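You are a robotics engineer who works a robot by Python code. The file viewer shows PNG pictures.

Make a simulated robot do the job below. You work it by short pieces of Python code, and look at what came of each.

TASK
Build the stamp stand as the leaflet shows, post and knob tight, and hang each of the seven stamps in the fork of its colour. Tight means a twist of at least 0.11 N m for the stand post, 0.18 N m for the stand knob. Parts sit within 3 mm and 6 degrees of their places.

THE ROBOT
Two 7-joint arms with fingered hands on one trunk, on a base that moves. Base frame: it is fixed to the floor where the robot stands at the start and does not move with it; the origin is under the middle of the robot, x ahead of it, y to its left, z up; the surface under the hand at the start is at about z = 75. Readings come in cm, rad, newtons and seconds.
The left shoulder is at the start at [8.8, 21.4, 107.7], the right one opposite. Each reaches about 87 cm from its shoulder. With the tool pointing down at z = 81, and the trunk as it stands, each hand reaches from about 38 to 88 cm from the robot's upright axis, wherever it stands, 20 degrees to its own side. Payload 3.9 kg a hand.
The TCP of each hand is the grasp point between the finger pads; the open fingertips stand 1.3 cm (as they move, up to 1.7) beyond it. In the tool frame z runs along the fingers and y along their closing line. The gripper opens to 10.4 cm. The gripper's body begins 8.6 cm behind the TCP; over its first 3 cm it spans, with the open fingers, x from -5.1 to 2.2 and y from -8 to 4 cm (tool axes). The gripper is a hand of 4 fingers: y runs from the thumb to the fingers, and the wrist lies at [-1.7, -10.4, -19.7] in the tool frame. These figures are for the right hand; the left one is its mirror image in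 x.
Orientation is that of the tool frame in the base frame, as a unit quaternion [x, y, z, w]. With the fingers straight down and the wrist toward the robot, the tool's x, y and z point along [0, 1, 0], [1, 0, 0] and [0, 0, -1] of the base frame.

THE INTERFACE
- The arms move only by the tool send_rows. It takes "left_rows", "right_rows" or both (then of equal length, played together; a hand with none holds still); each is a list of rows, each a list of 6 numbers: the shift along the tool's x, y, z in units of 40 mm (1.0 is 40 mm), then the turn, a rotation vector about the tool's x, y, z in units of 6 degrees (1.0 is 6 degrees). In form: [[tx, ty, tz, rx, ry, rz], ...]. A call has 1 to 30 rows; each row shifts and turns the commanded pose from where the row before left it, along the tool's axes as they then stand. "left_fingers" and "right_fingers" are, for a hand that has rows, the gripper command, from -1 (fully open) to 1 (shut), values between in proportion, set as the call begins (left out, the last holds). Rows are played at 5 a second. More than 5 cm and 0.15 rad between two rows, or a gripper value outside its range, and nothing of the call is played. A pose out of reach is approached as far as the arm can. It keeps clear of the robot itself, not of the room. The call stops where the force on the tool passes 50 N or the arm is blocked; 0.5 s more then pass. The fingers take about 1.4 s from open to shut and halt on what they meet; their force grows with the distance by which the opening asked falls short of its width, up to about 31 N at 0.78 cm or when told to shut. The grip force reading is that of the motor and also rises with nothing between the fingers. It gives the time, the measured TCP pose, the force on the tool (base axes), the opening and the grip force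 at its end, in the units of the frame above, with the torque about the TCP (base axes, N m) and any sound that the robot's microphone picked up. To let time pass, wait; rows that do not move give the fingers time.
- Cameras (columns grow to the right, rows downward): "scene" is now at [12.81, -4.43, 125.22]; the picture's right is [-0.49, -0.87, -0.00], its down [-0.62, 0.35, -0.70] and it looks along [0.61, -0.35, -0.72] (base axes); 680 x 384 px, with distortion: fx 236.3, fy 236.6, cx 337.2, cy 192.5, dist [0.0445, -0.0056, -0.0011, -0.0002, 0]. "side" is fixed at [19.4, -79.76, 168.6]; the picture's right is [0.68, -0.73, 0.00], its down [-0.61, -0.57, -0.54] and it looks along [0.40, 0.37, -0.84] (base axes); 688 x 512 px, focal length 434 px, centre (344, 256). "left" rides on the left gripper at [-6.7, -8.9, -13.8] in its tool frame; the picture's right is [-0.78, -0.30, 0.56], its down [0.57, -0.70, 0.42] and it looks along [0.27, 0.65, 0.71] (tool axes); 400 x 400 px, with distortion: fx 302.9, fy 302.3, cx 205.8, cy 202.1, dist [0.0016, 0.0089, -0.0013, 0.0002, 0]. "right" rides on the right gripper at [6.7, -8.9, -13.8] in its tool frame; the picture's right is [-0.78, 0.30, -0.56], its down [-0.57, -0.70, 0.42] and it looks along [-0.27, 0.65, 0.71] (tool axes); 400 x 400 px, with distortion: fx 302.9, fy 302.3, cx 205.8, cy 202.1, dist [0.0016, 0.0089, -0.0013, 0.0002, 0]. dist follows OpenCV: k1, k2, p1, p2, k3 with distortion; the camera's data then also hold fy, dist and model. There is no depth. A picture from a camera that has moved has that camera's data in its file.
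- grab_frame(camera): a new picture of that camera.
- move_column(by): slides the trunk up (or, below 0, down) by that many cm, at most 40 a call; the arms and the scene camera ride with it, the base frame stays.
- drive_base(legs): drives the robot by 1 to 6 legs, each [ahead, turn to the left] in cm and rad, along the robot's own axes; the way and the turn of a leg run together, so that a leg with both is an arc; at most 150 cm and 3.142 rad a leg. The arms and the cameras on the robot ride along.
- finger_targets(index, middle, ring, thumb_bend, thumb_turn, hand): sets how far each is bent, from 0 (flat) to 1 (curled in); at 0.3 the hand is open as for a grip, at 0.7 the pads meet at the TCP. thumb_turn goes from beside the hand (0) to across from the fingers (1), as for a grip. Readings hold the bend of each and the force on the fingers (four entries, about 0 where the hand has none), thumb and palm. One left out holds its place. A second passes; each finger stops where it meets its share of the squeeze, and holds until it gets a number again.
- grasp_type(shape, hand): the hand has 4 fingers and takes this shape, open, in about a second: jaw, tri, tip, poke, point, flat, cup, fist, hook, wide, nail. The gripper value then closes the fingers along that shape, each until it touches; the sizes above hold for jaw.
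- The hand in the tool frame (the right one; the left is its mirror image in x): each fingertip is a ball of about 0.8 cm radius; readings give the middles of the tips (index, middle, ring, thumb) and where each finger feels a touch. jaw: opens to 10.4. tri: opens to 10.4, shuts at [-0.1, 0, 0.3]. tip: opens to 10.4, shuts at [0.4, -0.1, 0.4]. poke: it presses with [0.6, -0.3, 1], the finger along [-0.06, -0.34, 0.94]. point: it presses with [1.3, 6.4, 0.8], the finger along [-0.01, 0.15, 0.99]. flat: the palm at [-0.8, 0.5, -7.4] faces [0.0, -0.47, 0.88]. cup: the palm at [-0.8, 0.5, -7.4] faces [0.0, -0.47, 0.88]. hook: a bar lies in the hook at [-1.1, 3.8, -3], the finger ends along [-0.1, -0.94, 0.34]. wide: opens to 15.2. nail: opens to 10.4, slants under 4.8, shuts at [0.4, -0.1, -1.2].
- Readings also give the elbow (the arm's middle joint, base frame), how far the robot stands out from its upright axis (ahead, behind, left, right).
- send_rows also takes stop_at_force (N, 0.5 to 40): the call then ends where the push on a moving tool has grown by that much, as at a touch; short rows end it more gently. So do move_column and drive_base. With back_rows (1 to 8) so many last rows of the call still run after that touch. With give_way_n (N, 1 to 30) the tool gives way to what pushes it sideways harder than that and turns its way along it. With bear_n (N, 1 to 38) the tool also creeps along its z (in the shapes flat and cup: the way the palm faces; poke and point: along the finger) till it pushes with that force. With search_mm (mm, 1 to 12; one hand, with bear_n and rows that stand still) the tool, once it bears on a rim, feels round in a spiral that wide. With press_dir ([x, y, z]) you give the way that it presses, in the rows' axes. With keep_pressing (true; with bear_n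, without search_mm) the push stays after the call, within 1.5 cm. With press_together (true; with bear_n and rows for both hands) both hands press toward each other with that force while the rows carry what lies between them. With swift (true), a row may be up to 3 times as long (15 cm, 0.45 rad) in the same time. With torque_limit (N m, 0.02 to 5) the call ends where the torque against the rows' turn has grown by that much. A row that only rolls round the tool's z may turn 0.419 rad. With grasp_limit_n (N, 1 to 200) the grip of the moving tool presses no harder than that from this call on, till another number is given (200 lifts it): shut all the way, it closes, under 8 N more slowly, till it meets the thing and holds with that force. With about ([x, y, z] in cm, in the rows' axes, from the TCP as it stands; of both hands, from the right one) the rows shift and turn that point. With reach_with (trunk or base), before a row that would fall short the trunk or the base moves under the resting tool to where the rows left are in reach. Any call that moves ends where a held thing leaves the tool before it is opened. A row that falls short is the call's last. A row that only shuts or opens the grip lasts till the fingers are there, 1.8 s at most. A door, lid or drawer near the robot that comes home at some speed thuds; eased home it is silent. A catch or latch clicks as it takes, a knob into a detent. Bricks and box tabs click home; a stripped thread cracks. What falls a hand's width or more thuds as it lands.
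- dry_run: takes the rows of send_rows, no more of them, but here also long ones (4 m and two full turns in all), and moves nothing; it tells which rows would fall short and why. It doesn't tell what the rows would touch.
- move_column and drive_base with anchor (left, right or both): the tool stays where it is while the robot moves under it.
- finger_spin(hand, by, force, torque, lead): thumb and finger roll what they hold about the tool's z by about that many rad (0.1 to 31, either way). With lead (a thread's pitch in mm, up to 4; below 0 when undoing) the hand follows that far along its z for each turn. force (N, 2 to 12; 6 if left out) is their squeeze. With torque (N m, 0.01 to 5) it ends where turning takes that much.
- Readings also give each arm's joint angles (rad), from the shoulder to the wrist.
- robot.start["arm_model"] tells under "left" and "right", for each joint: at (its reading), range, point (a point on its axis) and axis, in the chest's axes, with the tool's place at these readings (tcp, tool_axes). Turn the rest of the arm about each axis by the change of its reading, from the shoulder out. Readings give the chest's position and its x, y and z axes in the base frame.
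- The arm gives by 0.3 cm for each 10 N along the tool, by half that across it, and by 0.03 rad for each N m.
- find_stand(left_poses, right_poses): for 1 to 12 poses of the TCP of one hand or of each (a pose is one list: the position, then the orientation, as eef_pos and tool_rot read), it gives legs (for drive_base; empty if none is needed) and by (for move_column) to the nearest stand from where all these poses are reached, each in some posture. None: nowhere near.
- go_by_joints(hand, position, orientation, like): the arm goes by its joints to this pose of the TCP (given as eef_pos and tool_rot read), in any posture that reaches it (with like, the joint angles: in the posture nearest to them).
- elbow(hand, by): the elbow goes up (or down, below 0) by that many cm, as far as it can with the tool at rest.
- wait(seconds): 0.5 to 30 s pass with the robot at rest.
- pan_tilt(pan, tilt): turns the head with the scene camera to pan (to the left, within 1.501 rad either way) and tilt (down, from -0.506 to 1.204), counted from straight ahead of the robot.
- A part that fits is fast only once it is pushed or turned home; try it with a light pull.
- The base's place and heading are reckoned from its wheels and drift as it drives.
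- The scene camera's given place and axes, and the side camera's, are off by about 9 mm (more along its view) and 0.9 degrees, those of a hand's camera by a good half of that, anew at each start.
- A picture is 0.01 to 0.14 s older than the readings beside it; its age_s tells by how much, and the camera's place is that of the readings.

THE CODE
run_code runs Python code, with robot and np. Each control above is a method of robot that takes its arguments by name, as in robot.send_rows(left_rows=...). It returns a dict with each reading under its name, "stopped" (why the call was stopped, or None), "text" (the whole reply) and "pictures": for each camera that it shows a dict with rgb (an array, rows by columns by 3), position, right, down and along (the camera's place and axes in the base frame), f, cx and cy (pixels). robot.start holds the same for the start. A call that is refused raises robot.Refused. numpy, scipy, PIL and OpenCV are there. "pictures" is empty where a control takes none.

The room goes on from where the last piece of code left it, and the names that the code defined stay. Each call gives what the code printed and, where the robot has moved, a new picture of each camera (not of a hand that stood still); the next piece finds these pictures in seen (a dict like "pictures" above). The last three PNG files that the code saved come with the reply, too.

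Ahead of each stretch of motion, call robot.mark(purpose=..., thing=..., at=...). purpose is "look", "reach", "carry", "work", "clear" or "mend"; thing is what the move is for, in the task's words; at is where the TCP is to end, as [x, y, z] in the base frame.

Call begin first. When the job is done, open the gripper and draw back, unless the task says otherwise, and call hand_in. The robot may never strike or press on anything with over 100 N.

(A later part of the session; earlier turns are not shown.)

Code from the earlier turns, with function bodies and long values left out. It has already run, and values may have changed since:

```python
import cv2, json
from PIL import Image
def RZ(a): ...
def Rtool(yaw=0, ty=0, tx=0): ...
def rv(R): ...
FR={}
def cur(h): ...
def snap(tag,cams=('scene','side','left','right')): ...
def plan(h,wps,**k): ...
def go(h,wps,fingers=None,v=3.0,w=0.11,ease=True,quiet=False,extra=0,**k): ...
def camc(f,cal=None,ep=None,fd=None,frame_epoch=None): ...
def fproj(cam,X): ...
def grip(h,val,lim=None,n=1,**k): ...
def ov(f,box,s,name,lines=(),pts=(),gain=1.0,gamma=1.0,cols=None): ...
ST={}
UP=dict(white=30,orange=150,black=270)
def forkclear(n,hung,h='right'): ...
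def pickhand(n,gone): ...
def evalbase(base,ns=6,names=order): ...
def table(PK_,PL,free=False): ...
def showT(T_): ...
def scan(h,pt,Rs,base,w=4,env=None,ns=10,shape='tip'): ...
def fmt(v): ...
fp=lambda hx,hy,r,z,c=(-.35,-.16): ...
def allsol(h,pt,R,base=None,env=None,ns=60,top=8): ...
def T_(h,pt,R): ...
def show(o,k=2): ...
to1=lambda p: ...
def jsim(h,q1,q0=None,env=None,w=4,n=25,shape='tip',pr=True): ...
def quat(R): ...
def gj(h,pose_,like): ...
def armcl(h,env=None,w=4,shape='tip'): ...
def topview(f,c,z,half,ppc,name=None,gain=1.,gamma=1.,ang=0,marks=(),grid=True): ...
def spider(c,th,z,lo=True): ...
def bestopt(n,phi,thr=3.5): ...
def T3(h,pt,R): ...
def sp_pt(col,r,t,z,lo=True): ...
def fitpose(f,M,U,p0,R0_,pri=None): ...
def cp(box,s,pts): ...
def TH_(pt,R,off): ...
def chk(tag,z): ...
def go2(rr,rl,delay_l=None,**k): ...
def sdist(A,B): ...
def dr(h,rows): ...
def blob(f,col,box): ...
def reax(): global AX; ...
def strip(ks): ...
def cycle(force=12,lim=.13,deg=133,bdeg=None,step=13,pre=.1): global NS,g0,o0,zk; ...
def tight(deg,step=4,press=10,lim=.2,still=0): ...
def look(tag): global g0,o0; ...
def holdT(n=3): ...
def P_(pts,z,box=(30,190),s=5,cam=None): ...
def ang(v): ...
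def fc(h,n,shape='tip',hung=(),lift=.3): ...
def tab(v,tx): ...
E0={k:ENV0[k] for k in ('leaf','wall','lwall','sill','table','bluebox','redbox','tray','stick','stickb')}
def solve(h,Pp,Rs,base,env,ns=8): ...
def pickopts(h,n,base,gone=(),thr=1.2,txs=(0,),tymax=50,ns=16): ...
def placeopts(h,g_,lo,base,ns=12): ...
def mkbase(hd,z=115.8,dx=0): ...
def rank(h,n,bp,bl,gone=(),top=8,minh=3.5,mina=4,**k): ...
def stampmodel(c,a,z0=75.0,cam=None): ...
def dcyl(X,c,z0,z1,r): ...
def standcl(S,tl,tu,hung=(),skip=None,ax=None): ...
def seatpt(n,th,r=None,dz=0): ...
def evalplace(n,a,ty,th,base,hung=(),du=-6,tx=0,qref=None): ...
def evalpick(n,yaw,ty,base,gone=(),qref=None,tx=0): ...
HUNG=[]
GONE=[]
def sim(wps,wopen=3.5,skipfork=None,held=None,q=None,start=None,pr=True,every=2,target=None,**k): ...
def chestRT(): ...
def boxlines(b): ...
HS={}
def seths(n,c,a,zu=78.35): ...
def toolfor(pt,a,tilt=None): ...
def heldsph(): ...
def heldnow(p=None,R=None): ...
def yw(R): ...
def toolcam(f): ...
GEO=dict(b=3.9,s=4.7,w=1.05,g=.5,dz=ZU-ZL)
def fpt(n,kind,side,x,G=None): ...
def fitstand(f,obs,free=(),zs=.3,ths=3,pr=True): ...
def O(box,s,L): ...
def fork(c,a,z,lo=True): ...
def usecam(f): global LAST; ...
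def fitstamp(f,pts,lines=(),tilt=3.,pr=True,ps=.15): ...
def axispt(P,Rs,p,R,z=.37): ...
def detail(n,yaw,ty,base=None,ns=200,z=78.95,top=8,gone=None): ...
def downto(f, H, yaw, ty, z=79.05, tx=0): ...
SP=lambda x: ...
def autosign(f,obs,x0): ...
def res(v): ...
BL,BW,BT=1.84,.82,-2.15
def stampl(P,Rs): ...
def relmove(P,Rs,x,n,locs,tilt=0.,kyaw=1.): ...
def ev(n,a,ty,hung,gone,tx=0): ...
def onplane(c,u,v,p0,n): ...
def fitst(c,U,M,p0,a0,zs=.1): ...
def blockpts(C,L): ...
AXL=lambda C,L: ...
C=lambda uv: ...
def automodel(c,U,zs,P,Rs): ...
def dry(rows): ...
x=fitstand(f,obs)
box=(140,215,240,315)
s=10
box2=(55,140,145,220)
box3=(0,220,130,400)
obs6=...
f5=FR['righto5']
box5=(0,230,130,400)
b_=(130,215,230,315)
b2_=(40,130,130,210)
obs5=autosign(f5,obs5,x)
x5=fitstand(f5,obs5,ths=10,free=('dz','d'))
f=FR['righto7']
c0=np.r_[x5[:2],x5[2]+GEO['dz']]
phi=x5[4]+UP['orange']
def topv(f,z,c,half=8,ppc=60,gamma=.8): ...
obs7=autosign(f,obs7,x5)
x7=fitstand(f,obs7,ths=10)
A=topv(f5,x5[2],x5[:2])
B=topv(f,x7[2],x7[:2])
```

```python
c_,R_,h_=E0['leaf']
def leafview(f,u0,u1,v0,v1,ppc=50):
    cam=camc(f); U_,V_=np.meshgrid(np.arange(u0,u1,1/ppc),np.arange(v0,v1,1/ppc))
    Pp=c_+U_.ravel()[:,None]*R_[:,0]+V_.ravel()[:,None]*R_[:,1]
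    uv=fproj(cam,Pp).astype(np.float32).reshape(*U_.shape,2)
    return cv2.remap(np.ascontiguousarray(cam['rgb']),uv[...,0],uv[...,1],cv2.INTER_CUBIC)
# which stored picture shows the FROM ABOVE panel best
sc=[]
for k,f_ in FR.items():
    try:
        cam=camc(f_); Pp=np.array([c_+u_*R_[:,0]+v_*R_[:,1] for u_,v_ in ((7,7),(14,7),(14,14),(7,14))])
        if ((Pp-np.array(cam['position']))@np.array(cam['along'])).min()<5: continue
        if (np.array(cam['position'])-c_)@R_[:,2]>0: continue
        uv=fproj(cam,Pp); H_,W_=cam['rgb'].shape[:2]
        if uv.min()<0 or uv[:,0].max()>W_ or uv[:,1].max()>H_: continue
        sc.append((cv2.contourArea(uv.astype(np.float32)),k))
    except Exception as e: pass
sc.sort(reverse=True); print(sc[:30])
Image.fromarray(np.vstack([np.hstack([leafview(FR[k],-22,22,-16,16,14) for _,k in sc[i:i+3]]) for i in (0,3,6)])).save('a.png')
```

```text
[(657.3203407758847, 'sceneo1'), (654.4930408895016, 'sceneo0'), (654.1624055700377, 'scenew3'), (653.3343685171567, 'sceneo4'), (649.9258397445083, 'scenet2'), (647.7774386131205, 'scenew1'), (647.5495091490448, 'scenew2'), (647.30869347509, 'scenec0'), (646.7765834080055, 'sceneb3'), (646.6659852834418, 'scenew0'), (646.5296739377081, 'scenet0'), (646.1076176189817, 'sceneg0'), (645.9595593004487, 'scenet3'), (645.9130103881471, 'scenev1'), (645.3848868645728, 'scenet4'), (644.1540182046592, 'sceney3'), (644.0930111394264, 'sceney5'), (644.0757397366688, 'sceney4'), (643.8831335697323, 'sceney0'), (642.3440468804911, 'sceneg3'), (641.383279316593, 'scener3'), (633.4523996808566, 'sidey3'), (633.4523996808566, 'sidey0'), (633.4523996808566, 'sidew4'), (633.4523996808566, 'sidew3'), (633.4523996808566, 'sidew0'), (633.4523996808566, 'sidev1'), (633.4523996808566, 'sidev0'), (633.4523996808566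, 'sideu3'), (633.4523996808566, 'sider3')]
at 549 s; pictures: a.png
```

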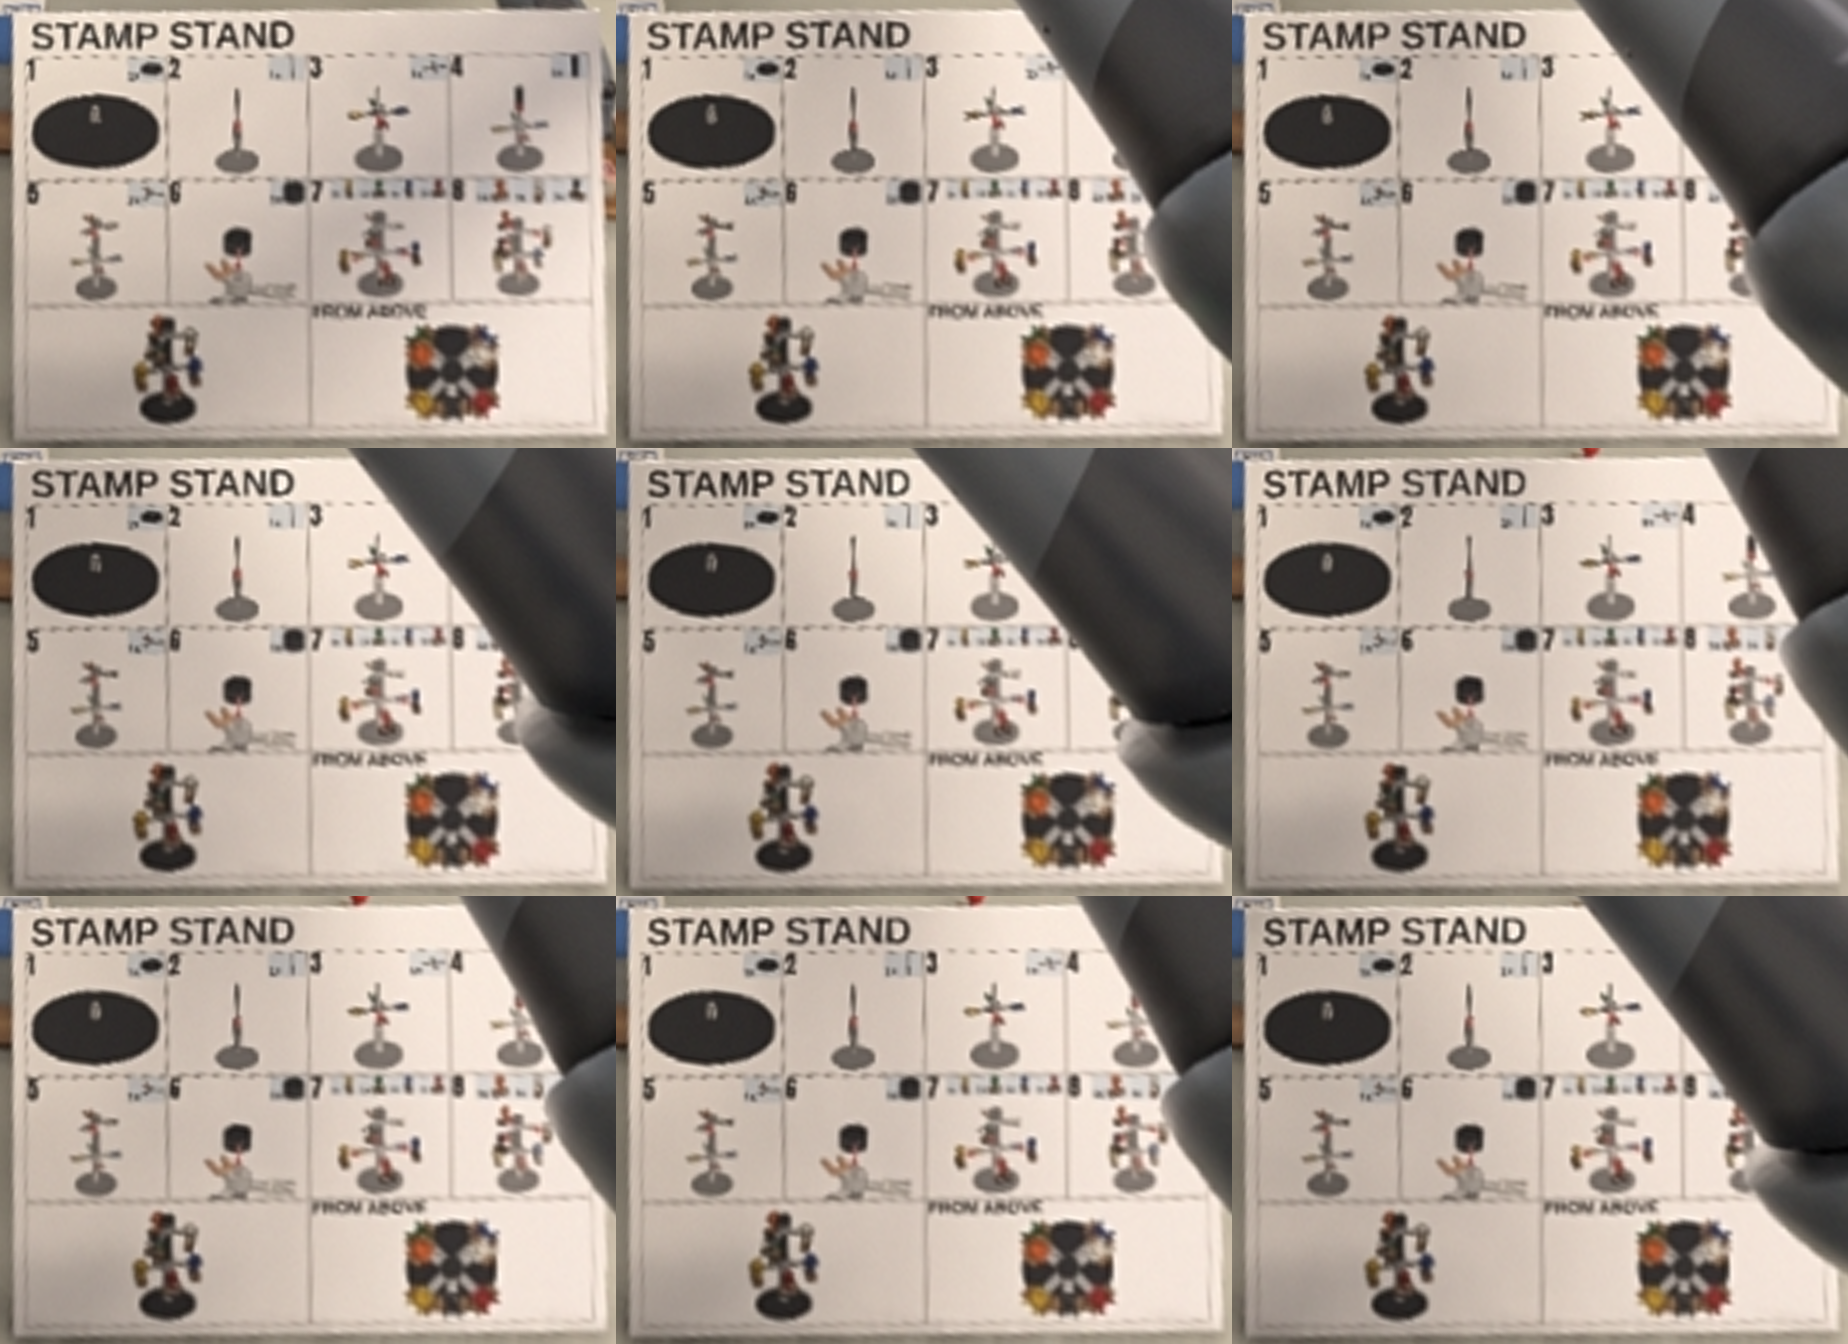

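```python
if 'orange' not in HUNG: HUNG.append('orange')
x=x7[:5].copy(); AX=np.array([50.03,-4.33]); THL=59.4; THU=53.4
for a in (270,275,280,285,290,295):
    for ty in (-20,-15,-10,-5,0):
        ev('black',a,ty,HUNG,GONE)
for a in (60,70,80,90,100,110):
    for ty in (-10,0,10,20):
        ev('black',a,ty,HUNG,GONE)
```

```text
black a 270 ty -20 | place yaw 233 st 1.4 env 3.7 arm 10.1 | pick  80 hand  2.4 leaf    arm   2.6 | pick 260 hand  6.2 sill    arm   4.5
black a 270 ty -15 | place yaw 233 st 1.4 env 3.6 arm 14.1 | pick  80 hand  2.7 leaf    arm   3.9 | pick 260 hand  7.5 gus1_1  arm   4.8
black a 270 ty -10 | place yaw 233 st 1.2 env 3.7 arm 13.7 | pick  80 hand  3.0 leaf    arm   5.3 | pick 260 hand  7.1 gus1_1  arm   5.9
black a 270 ty  -5 | place yaw 233 st 0.9 env 3.8 arm 14.3 | pick  80 hand  3.5 leaf    arm   6.8 | pick 260 hand  6.8 gus1_1  arm   7.0
black a 275 ty -20 | place yaw 238 st 1.6 env 3.9 arm 10.6 | pick  85 hand  3.4 leaf    arm   3.5 | pick 265 hand  7.1 sill    arm   4.6
black a 275 ty -15 | place yaw 238 st 1.5 env 3.9 arm 12.1 | pick  85 hand  3.9 leaf    arm   4.8 | pick 265 hand  7.5 gus1_0  arm   5.2
black a 275 ty -10 | place yaw 238 st 1.2 env 3.8 arm 14.3 | pick  85 hand  4.1 leaf    arm   6.2 | pick 265 hand  7.2 gus1_1  arm   6.8
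black a 275 ty  -5 | place yaw 238 st 0.9 env 3.9 arm 15.6 | pick  85 hand  4.5 leaf    arm   6.9 | pick 265 hand  5.9 leaf    arm   6.1
black a 280 ty -20 | place yaw 243 st 1.7 env 4.0 arm 11.2 | pick  90 hand  4.3 leaf    arm   4.5 | pick 270 hand  7.3 gus1_0  arm   4.5
black a 280 ty -15 | place yaw 243 st 1.5 env 4.1 arm 12.7 | pick  90 hand  5.1 leaf    arm   5.7 | pick 270 hand  7.3 gus1_0  arm   5.9
black a 280 ty -10 | place yaw 243 st 1.2 env 4.1 arm 14.2 | pick  90 hand  5.3 leaf    arm   6.9 | pick 270 hand  6.8 leaf    arm   6.9
black a 280 ty  -5 | place yaw 243 st 0.9 env 4.0 arm 15.8 | pick  90 hand  5.6 leaf    arm   7.0 | pick 270 hand  5.0 leaf    arm   5.2
black a 285 ty -20 | place yaw 248 st 1.9 env 4.2 arm 14.5 | pick  95 hand  4.9 gus1_2  arm   5.4 | pick 275 hand  7.1 gus1_0  arm   5.4
black a 285 ty -15 | place yaw 248 st 1.6 env 4.1 arm 13.5 | pick  95 hand  5.3 gus1_1  arm   6.5 | pick 275 hand  7.1 gus1_0  arm   6.7
black a 285 ty -10 | place yaw 248 st 1.3 env 4.2 arm 14.6 | pick  95 hand  5.6 gus1_1  arm   7.8 | pick 275 hand  5.8 leaf    arm   6.0
black a 285 ty  -5 | place yaw 248 st 1.0 env 4.2 arm 15.4 | pick  95 hand  5.9 gus1_0  arm   7.4 | pick 275 hand  4.1 leaf    arm   4.3
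black a 290 ty -20 | place yaw 253 st 1.9 env 4.3 arm 16.3 | pick 100 hand  4.7 gus1_1  arm   6.3 | pick 280 hand  7.0 gus1_0  arm   6.3
black a 290 ty -15 | place yaw 253 st 1.6 env 4.2 arm 15.4 | pick 100 hand  5.0 gus1_1  arm   7.3 | pick 280 hand  6.6 leaf    arm   6.7
black a 290 ty -10 | place yaw 253 st 1.4 env 4.2 arm 15.8 | pick 100 hand  5.3 gus1_1  arm   7.2 | pick 280 hand  4.9 leaf    arm   5.0
black a 290 ty  -5 | place yaw 253 st 1.1 env 4.1 arm 16.3 | pick 100 hand  5.6 gus1_1  arm   7.3 | pick 280 hand  3.3 leaf    arm   3.4
black a 290 ty   0 | place yaw 253 st 0.8 env 4.1 arm 16.6 | pick 100 hand  5.8 gus1_0  arm   6.8 | pick 280 hand  1.6 leaf    arm   1.7
black a 295 ty -20 | place yaw 258 st 1.8 env 4.4 arm 15.3 | pick 105 hand  4.5 gus1_1  arm   7.2 | pick 285 hand  6.8 gus1_0  arm   7.0
black a 295 ty -15 | place yaw 258 st 1.7 env 4.3 arm 16.4 | pick 105 hand  4.7 gus1_1  arm   7.9 | pick 285 hand  5.6 leaf    arm   5.7
black a 295 ty -10 | place yaw 258 st 1.4 env 4.2 arm 16.1 | pick 105 hand  5.0 gus1_1  arm   7.4 | pick 285 hand  4.0 leaf    arm   4.1
black a 295 ty  -5 | place yaw 258 st 1.2 env 4.1 arm 16.5 | pick 105 hand  5.3 gus1_1  arm   7.0 | pick 285 hand  2.4 leaf    arm   2.5
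black a 295 ty   0 | place yaw 258 st 0.9 env 4.1 arm 15.1 | pick 105 hand  5.6 gus1_0  arm   6.0 | pick 285 hand  0.8 leaf    arm   0.9
black a  60 ty -10 | place yaw  23 st 0.8 env 5.0 arm 10.4 | pick  50 hand -2.5 leaf    arm  -0.1 | pick 230 hand  4.6 sill    arm   4.7
black a  60 ty   0 | place yaw  23 st 1.2 env 3.2 arm 8.8 | pick  50 hand -1.3 leaf    arm   3.3 | pick 230 hand  5.6 gus1_1  arm   4.6
black a  60 ty  10 | place yaw  23 st 1.4 env 1.4 arm 7.5 | pick  50 hand  0.5 leaf    arm   6.8 | pick 230 hand  4.6 gus1_3  arm   6.9
black a  70 ty -10 | place yaw  33 st 1.3 env 4.2 arm 9.5 | pick  60 hand -1.7 leaf    arm   1.7 | pick 240 hand  6.0 sill    arm   5.2
black a  70 ty   0 | place yaw  33 st 1.6 env 2.6 arm 8.2 | pick  60 hand  0.1 leaf    arm   5.1 | pick 240 hand  6.0 gus1_1  arm   5.9
black a  80 ty -10 | place yaw  43 st 1.8 env 3.5 arm 8.8 | pick  70 hand  0.7 leaf    arm   3.5 | pick 250 hand  6.9 gus1_1  arm   5.1
black a  80 ty   0 | place yaw  43 st 1.8 env 2.1 arm 7.6 | pick  70 hand  2.0 leaf    arm   6.8 | pick 250 hand  6.3 gus1_1  arm   7.1
black a  90 ty -10 | place yaw  53 st 1.5 env 2.9 arm 8.1 | pick  80 hand  3.0 leaf    arm   5.3 | pick 260 hand  7.1 gus1_1  arm   6.0
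black a  90 ty   0 | place yaw  53 st 1.5 env 1.9 arm 7.2 | pick  80 hand  4.1 leaf    arm   7.7 | pick 260 hand  5.1 leaf    arm   5.2
black a  90 ty  10 | place yaw  53 st 1.5 env 1.4 arm 6.5 | pick  80 hand  5.6 leaf    arm   6.9 | pick 260 hand  1.6 leaf    arm   1.8
black a 100 ty -10 | place yaw  63 st 1.2 env 2.4 arm 7.6 | pick  90 hand  5.3 leaf    arm   7.0 | pick 270 hand  6.8 leaf    arm   6.9
black a 100 ty   0 | place yaw  63 st 1.2 env 2.0 arm 7.1 | pick  90 hand  6.0 leaf    arm   7.3 | pick 270 hand  3.3 leaf    arm   3.4
black a 100 ty  10 | place yaw  63 st 1.2 env 1.8 arm 6.5 | pick  90 hand  5.1 sill    arm   5.3 | pick 270 hand -0.2 leaf    arm  -0.0
black a 100 ty  20 | place yaw  63 st 1.2 env 1.4 arm 5.8 | pick  90 hand  2.7 sill    arm   2.9 | pick 270 hand -3.1 leaf    arm  -2.9
black a 110 ty -10 | place yaw  73 st 0.8 env 2.1 arm 7.2 | pick 100 hand  5.3 gus1_1  arm   7.6 | pick 280 hand  4.9 leaf    arm   5.0
black a 110 ty   0 | place yaw  73 st 0.9 env 2.3 arm 7.1 | pick 100 hand  5.8 gus1_0  arm   6.7 | pick 280 hand  1.6 leaf    arm   1.7
black a 110 ty  10 | place yaw  73 st 1.0 env 2.4 arm 6.6 | pick 100 hand  3.7 sill    arm   3.8 | pick 280 hand -1.8 leaf    arm  -1.6
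black a 110 ty  20 | place yaw  73 st 1.0 env 2.4 arm 6.6 | pick 100 hand  1.6 sill    arm   1.7 | pick 280 hand -4.4 leaf    arm  -4.2
at 549 s; pictures: none, as the robot has not moved
```

```python
p,R=cur('right'); Bk=ST['black'][0].copy(); ky=275.7; kt=-14.
wps=[(p+[0,0,1.8],R),(p+[-.1,0,5],R),T3('right',[52,-8.5,103],Rtool(268,-3)),T3('right',[60.5,-17,103],Rtool(260,-8)),T3('right',[64,-33,98],Rtool(260,-12)),T3('right',[63,-49,90.5],Rtool(270,kt)),T3('right',[Bk[0]+.3,Bk[1]+.4,85],Rtool(ky,kt)),T3('right',[Bk[0],Bk[1],82.3],Rtool(ky,kt))]
o=sim(wps,3.2,target='black',v=3.4,w=.125,every=1)
rows=plan('right',wps,v=3.4,w=.125); print(len(rows)); dry(rows)
```

```text
[46.3 -6.1 95. ] [ 2.07  0.3  -1.9   1.41 -1.1   1.7  -0.17] e0.0 arm 18.2 leaf hand 6.4 leaf st 0.6 sorange 
[46.3 -6.1 97.5] [ 2.1   0.33 -1.88  1.42 -1.08  1.74 -0.18] e0.0 arm 19.3 leaf hand 7.1 leaf st 2.5 knob 
[ 46.8  -6.3 100.3] [ 2.12  0.36 -1.87  1.39 -1.04  1.8  -0.21] e0.0 arm 20.2 leaf hand 7.6 leaf st 4.4 knob 
[ 49.8  -7.4 102.6] [ 2.11  0.41 -1.88  1.3  -1.01  1.87 -0.29] e0.0 arm 19.8 leaf hand 6.1 leaf st 6.2 knob 
[ 52.7  -8.9 103.3] [ 2.08  0.44 -1.91  1.21 -1.    1.91 -0.35] e0.0 arm 18.8 leaf hand 4.4 leaf st 7.2 knob 
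[ 55.5 -10.8 103.3] [ 2.05  0.48 -1.94  1.16 -1.01  1.93 -0.42] e0.0 arm 17.6 leaf hand 3.0 leaf st 8.7 knob 
[ 58.1 -13.3 103.3] [ 2.02  0.53 -1.97  1.12 -1.03  1.94 -0.48] e0.0 arm 16.8 leaf hand 2.6 leaf st 10.8 fblack 
[ 60.2 -16.1 103.3] [ 2.    0.59 -1.99  1.1  -1.04  1.95 -0.53] e0.0 arm 16.4 leaf hand 4.2 leaf st 12.6 fblack 
[ 61.4 -18.8 103.2] [ 1.99  0.65 -2.01  1.12 -1.06  1.95 -0.57] e0.0 arm 16.0 leaf hand 5.5 leaf st 14.3 fblack 
[ 62.3 -21.9 102.5] [ 1.98  0.72 -2.03  1.16 -1.09  1.93 -0.62] e0.0 arm 14.8 wall hand 6.3 leaf st 16.1 fblack 
[ 63.2 -25.1 101.4] [ 1.97  0.79 -2.06  1.2  -1.12  1.9  -0.66] e0.0 arm 13.3 wall hand 6.8 leaf st 18.2 fblack 
[ 63.8 -28.4 100.2] [ 1.95  0.86 -2.08  1.24 -1.16  1.87 -0.7 ] e0.0 arm 12.1 wall hand 6.4 sill st 20.5 fblack 
[ 64.1 -31.6  98.9] [ 1.93  0.93 -2.11  1.28 -1.19  1.84 -0.74] e0.0 arm 10.7 sill hand 4.8 sill st 22.9 fblack 
[ 64.2 -34.7  97.7] [ 1.92  1.   -2.13  1.32 -1.23  1.81 -0.79] e0.0 arm 9.6 sill hand 3.7 sill st 25.2 fblack 
[ 64.1 -37.9  96.4] [ 1.92  1.07 -2.16  1.38 -1.28  1.77 -0.84] e0.0 arm 8.7 sill hand 3.2 sill st 27.5 fblack 
[ 63.9 -41.   95.1] [ 1.91  1.14 -2.19  1.42 -1.34  1.72 -0.89] e0.0 arm 7.8 sill hand 3.0 sill st 29.3 fblack 
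[ 63.7 -44.1  93.6] [ 1.9   1.2  -2.22  1.45 -1.39  1.67 -0.94] e0.0 arm 7.0 sill hand 3.0 sill st 30.4 fblack 
[ 63.4 -47.   92. ] [ 1.88  1.25 -2.25  1.48 -1.45  1.62 -0.99] e0.0 arm 6.3 sill hand 3.1 sill st 31.4 fblack 
[ 63.1 -49.8  90.3] [ 1.86  1.3  -2.28  1.5  -1.5   1.57 -1.04] e0.0 arm 5.8 sill hand 3.5 sill st 32.5 fblack 
[ 62.4 -52.8  88.3] [ 1.84  1.36 -2.31  1.53 -1.56  1.5  -1.07] e0.0 arm 6.0 sill hand 4.8 sill st 33.7 fblack 
[ 61.6 -54.9  85.9] [ 1.8   1.38 -2.33  1.55 -1.61  1.42 -1.09] e0.0 arm 6.7 sill hand 6.8 sill st 34.4 fblack 
[ 61.3 -55.5  83.8] [ 1.76  1.36 -2.34  1.53 -1.62  1.38 -1.08] e0.0 arm 6.9 sill hand 7.4 table st 34.1 fblack 
[ 61.2 -55.5  82.6] [ 1.73  1.35 -2.34  1.52 -1.62  1.35 -1.07] e0.0 arm 7.0 sill hand 6.2 table st 33.8 fblack 
23 rows; max err 0.01 minq2 0.30 arm 5.8 sill hand 2.6 leaf stand 0.6 sorange obj 99.0 
23
every row is in reach
right fingertips at the last pose, as now bent (base frame): [[62.1, -57.5, 82.1], [60.2, -57.8, 82.6], [59.5, -55.0, 88.7], [60.8, -53.4, 82.4]]
at 549 s; pictures: scene, side
```

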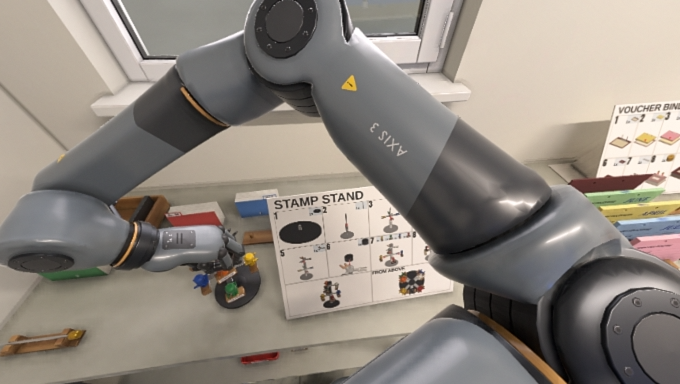

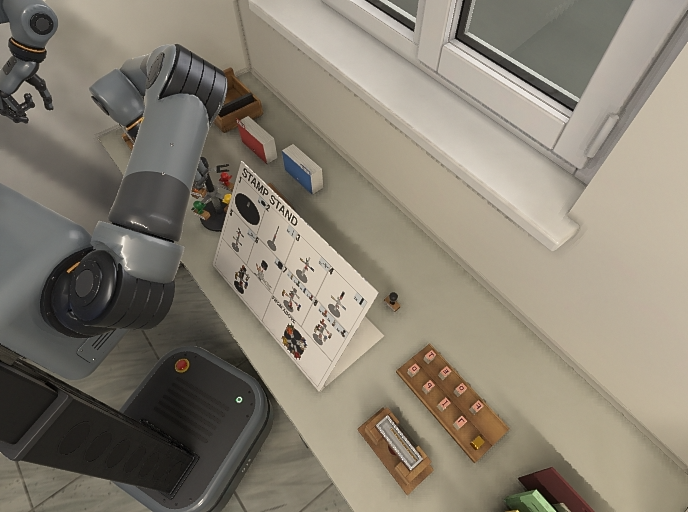

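```python
wps=[(p+[0,0,1.8],R),(p+[-.1,0,5],R),T3('right',[52.5,-7.6,103.3],Rtool(268,-3)),T3('right',[60.8,-15.5,103.5],Rtool(264,-8)),T3('right',[63,-33,98],Rtool(266,-12)),T3('right',[61.8,-49,90.5],Rtool(273,kt)),T3('right',[Bk[0]+.1,Bk[1]+.4,85],Rtool(ky,kt)),T3('right',[Bk[0],Bk[1],82.4],Rtool(ky,kt))]
o=sim(wps,3.2,target='black',v=3.3,w=.125,pr=False)
rows=plan('right',wps,v=3.3,w=.125); txt=robot.dry_run(right_rows=rows[:30])['text']; print(len(rows),txt[:60])
if txt.startswith('every') and min(k[5][0] for k in o)>3.2:
    robot.mark(purpose='reach',thing='black stamp',at=[float(a) for a in wps[-1][0]])
    r=go('right',wps,v=3.3,w=.125)
    snap('k1_'); f=FR['rightk1_']; box=(120,235,220,345); s=9
    ov(f,box,s,'a.png',stampl(np.r_[Bk[:2],78.35],RZ(ST['black'][1])),gamma=.7)
    ov(f,box,s,'b.png',gamma=.6)
```

```text
24 rows; max err 0.01 minq2 0.30 arm 6.9 sill hand 4.0 leaf stand 0.6 sorange obj 99.0 
24 every row is in reach
right fingertips at the last pose, as 
right t 554.0 pos [ 61.23 -55.67  82.86] z [-0.237, -0.023, -0.971] yaw -84.6 F [-0.2, 0.3, -0.6] T [-0.05, 0.01, 0.03] w 2.59 gf 0.1 stop None
   tips [[0.89, 2.03, 0.5], [-1.06, 2.18, 0.44], [-3.03, -0.67, -5.37], [0.02, -2.11, 0.35]] ff [0.1, 0.0, 0.1, 0.0, 0.1, 0.0] q [1.632, 1.408, -2.178, 1.538, -1.693, 1.422, -1.068] chest [6.03, -21.22, 115.73]
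at 554 s; pictures: scene, right, side, a.png, b.png
```

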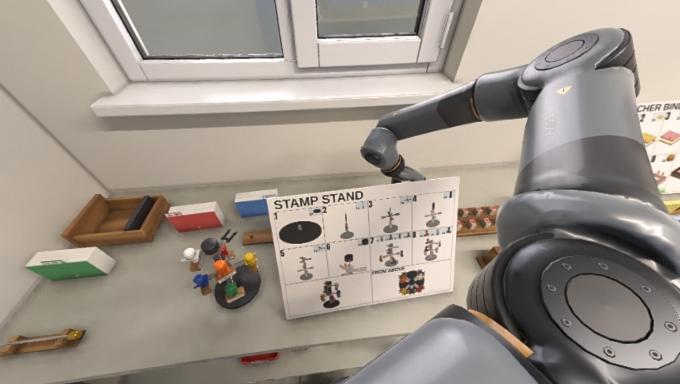

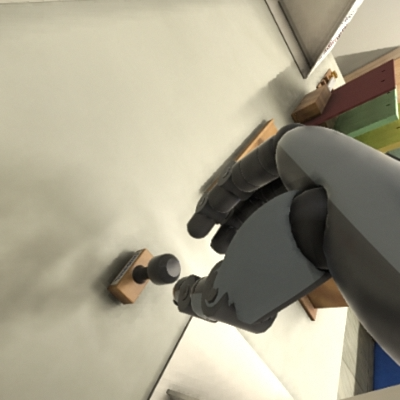

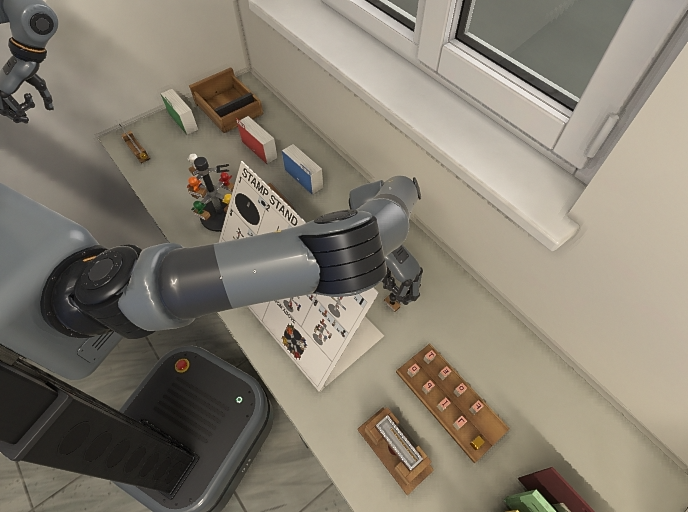

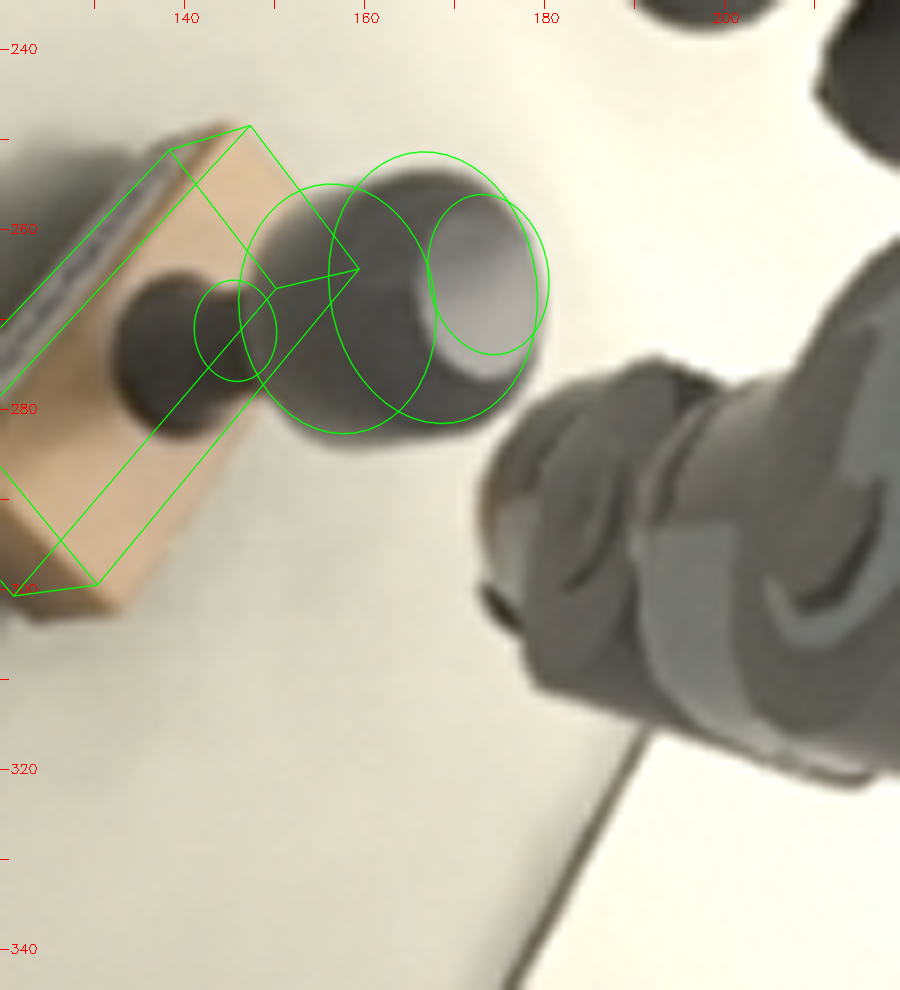

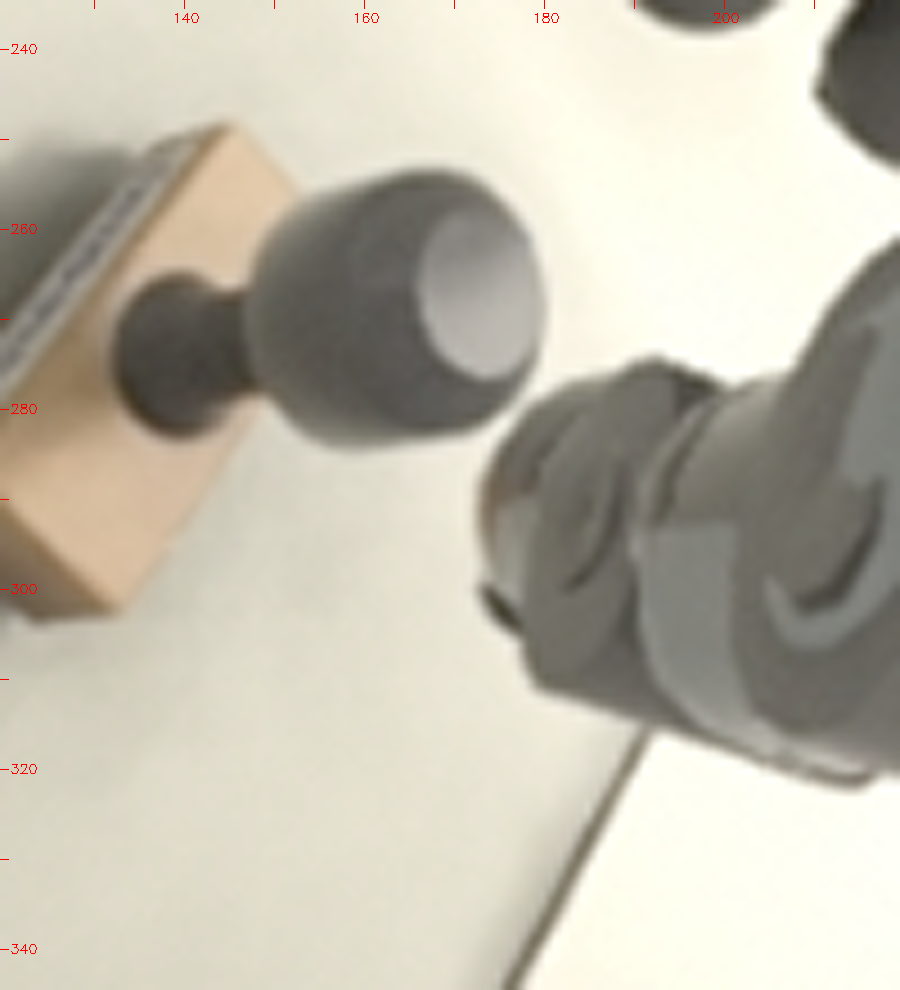

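```python
U=np.vstack([cp(box,s,[(232,120),(120,612),(150,148),(32,622),(478,293)])]); zs=[BT,BT,-3.35,-3.35,1.75]
c=camc(f); Mo=automodel(c,U,zs,np.r_[Bk[:2],78.35],RZ(84)); print(Mo)
v=fitst(c,U,Mo,Bk,84.)
boxw=(95,235,195,320); ov(f,boxw,10,'a.png',stampl(v[:3],RZ(v[3])),gamma=.7)
```

```text
[[-1.84 -0.82 -2.15]
 [ 1.84  0.82 -2.15]
 [-1.84 -0.82 -3.35]
 [ 1.84  0.82 -3.35]
 [ 0.    0.    1.75]]
[ 61.   -55.45  78.37  87.13] [-0.6  0.8 -0.3 -0.4 -0.4  0.5  0.1 -0.3  1.  -0.4  0.1]
at 554 s; pictures: a.png
```

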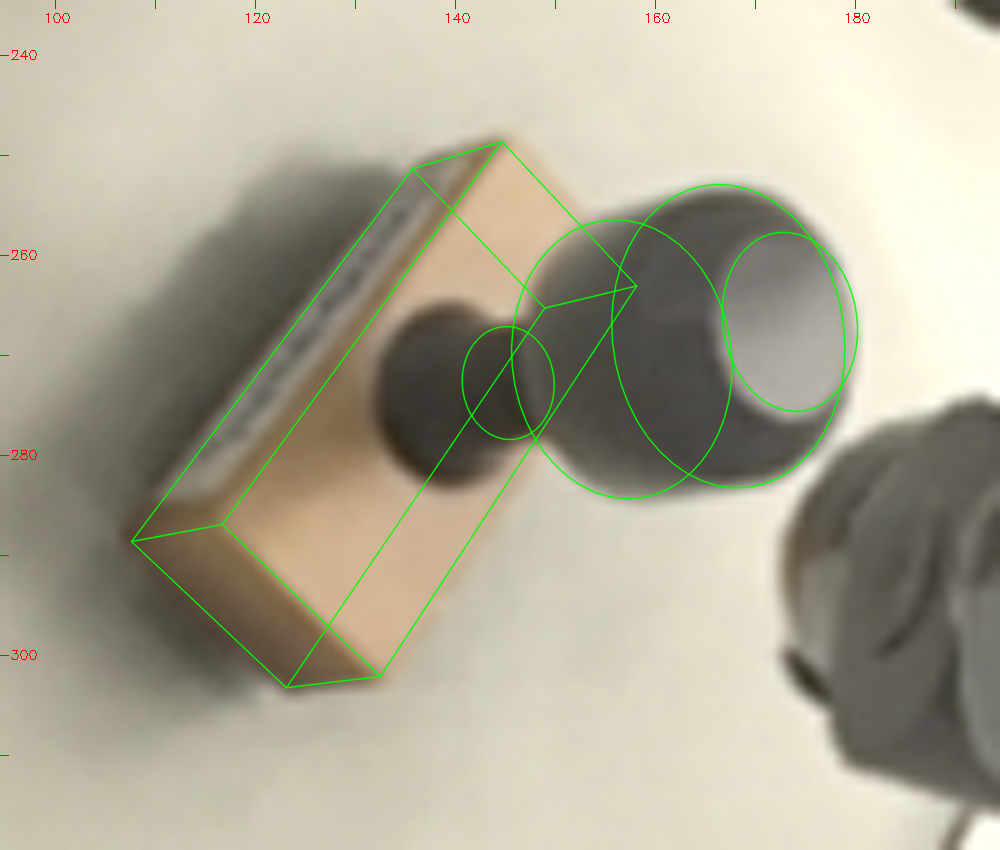

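```python
t=downto(f,v[:3],280.,kt,z=79.08); print(t[0])
o=sim([t],3.3,target='black',v=.9,pr=False)
robot.mark(purpose='reach',thing='black stamp',at=[float(a) for a in t[0]])
pp,RR_=cur('right')
r=go('right',[t],fingers=.38,v=.8,stop_at_force=4)
snap('k2_',('right',)); f=FR['rightk2_']; box=(115,205,235,315); s=8
ov(f,box,s,'a.png',stampl(v[:3],RZ(v[3])),gamma=.7); ov(f,box,s,'b.png',gamma=.6)
pc,Rc=toolcam(f); print(pc, Rc.T@(v[:3]+[0,0,.7]-pc))
```

```text
[ 61.2  -55.59  79.37]
6 rows; max err 0.01 minq2 1.35 arm 6.8 leaf hand 3.0 table stand 32.9 fblack obj 99.0 
right t 555.9 pos [ 61.01 -55.48  79.37] z [-0.239, -0.043, -0.97] yaw -79.9 F [-0.3, 0.7, -0.3] T [0.03, 0.02, -0.01] w 3.12 gf 0.0 stop None
   tips [[0.87, 2.34, 0.36], [-1.12, 2.39, 0.33], [-3.03, -0.67, -5.37], [-0.05, -2.4, 0.28]] ff [0.1, 0.0, 0.0, 0.1, 0.0, 0.1] q [1.56, 1.353, -2.18, 1.517, -1.733, 1.337, -1.072] chest [6.03, -21.22, 115.73]
[ 61.11 -55.46  79.36] [-0.03 -0.02  0.31]
at 556 s; pictures: scene, right, side, a.png, b.png
```

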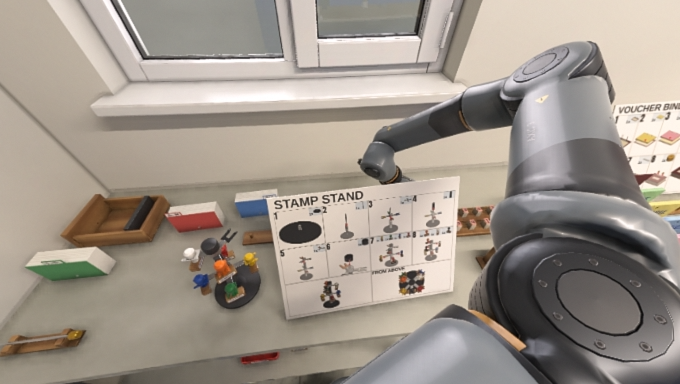

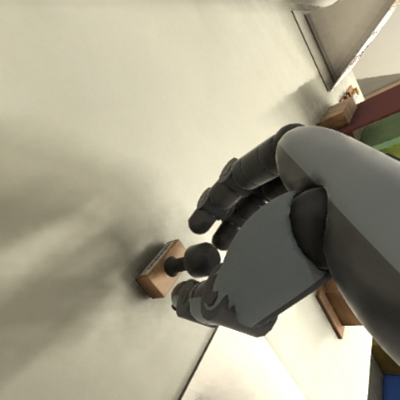

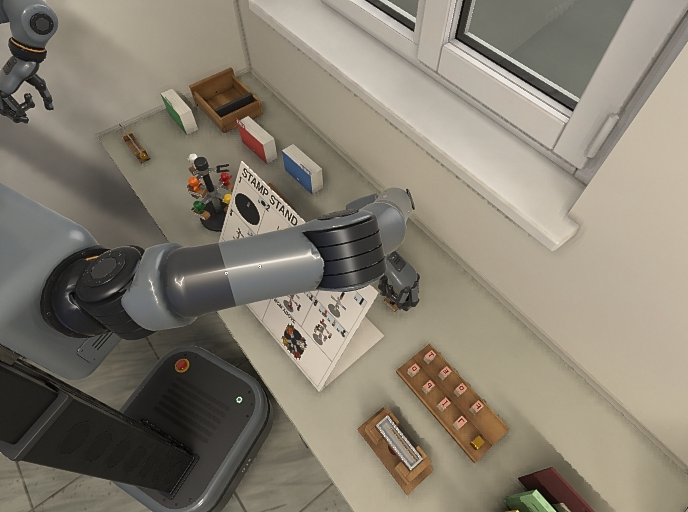

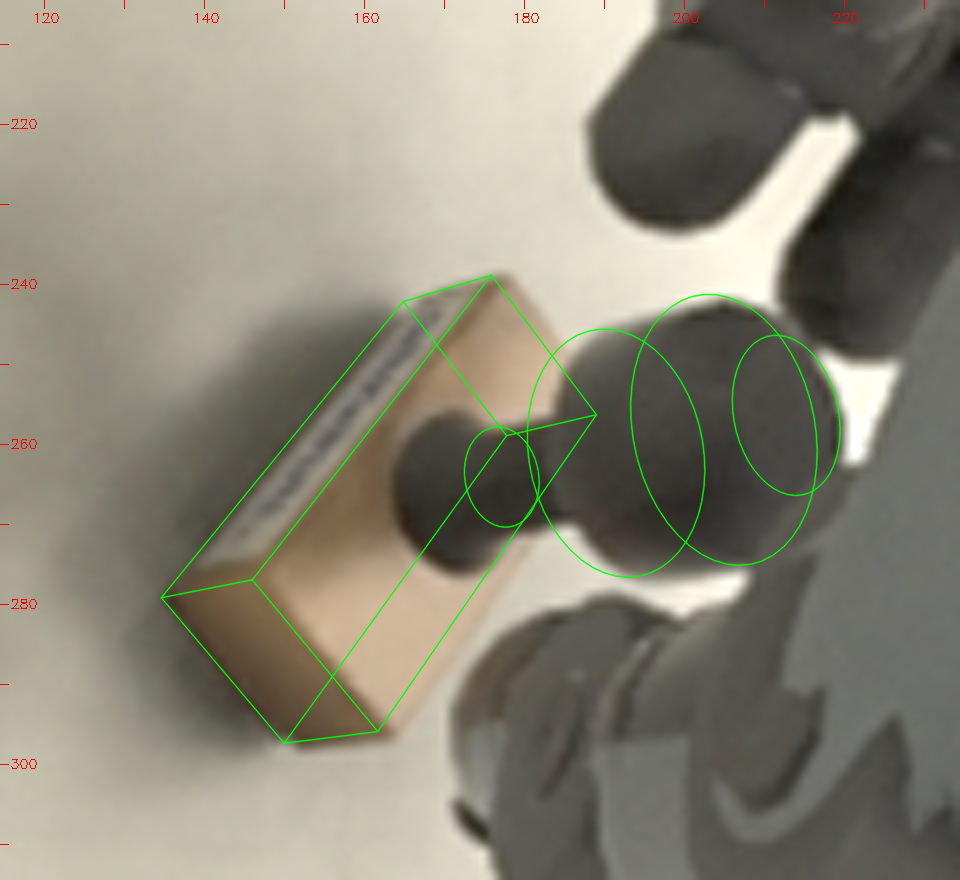

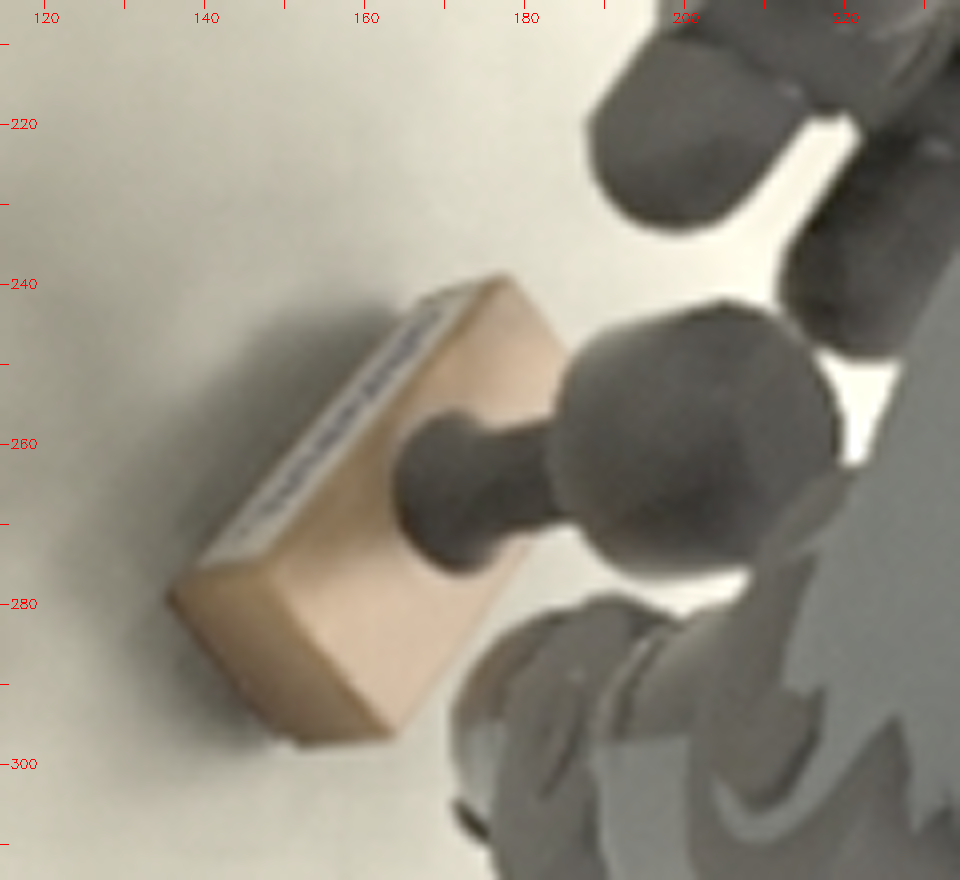

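```python
U=cp(box,s,[(508,273),(396,738),(268,580),(166,598),(297,749),(418,298)]); zs=[BT,BT,BT,-3.35,-3.35,-3.35]
Mo=automodel(camc(f),U,zs,v[:3],RZ(v[3])); v2=fitst(camc(f),U,Mo,v,v[3])
print(Rc.T@(v2[:3]+[0,0,.7]-pc))
HS.update(n='black',p=Rc.T@(v2[:3]-pc),R=Rc.T@RZ(v2[3])); print(HS)
r=grip('right',1,7.5,n=6)
snap('k3_',('right',)); f=FR['rightk3_']
ov(f,box,s,'a.png',stampl(*heldnow(*toolcam(f))),gamma=.7)
ov(f,box,s,'b.png',gamma=.6)
```

```text
[ 60.97 -55.43  78.54  87.06] [-0.4  0.3 -0.5 -0.5 -0.2  0.2  1.   0.2  0.  -0.4 -0.2  0.5  0.9]
[-0.1  -0.05  0.15]
{'n': 'black', 'p': array([ 0.07, -0.05,  0.83]), 'R': array([[ 0.22, -0.95, -0.24],
       [-0.97, -0.22,  0.  ],
       [-0.05,  0.24, -0.97]])}
right t 558.1 pos [ 61.12 -55.61  79.45] z [-0.237, -0.043, -0.97] yaw -79.9 F [0.0, 0.5, 1.4] T [-0.04, -0.03, 0.03] w 0.92 gf 5.8 stop None
   tips [[0.76, 1.3, 0.5], [-1.04, 1.27, 0.36], [-3.05, -0.58, -6.18], [-0.13, -1.64, 0.34]] ff [5.2, 2.1, 0.0, 0.0, 6.8, 0.0] q [1.562, 1.354, -2.18, 1.518, -1.733, 1.337, -1.072] chest [6.01, -21.21, 115.73]
at 558 s; pictures: scene, right, side, a.png, b.png
```

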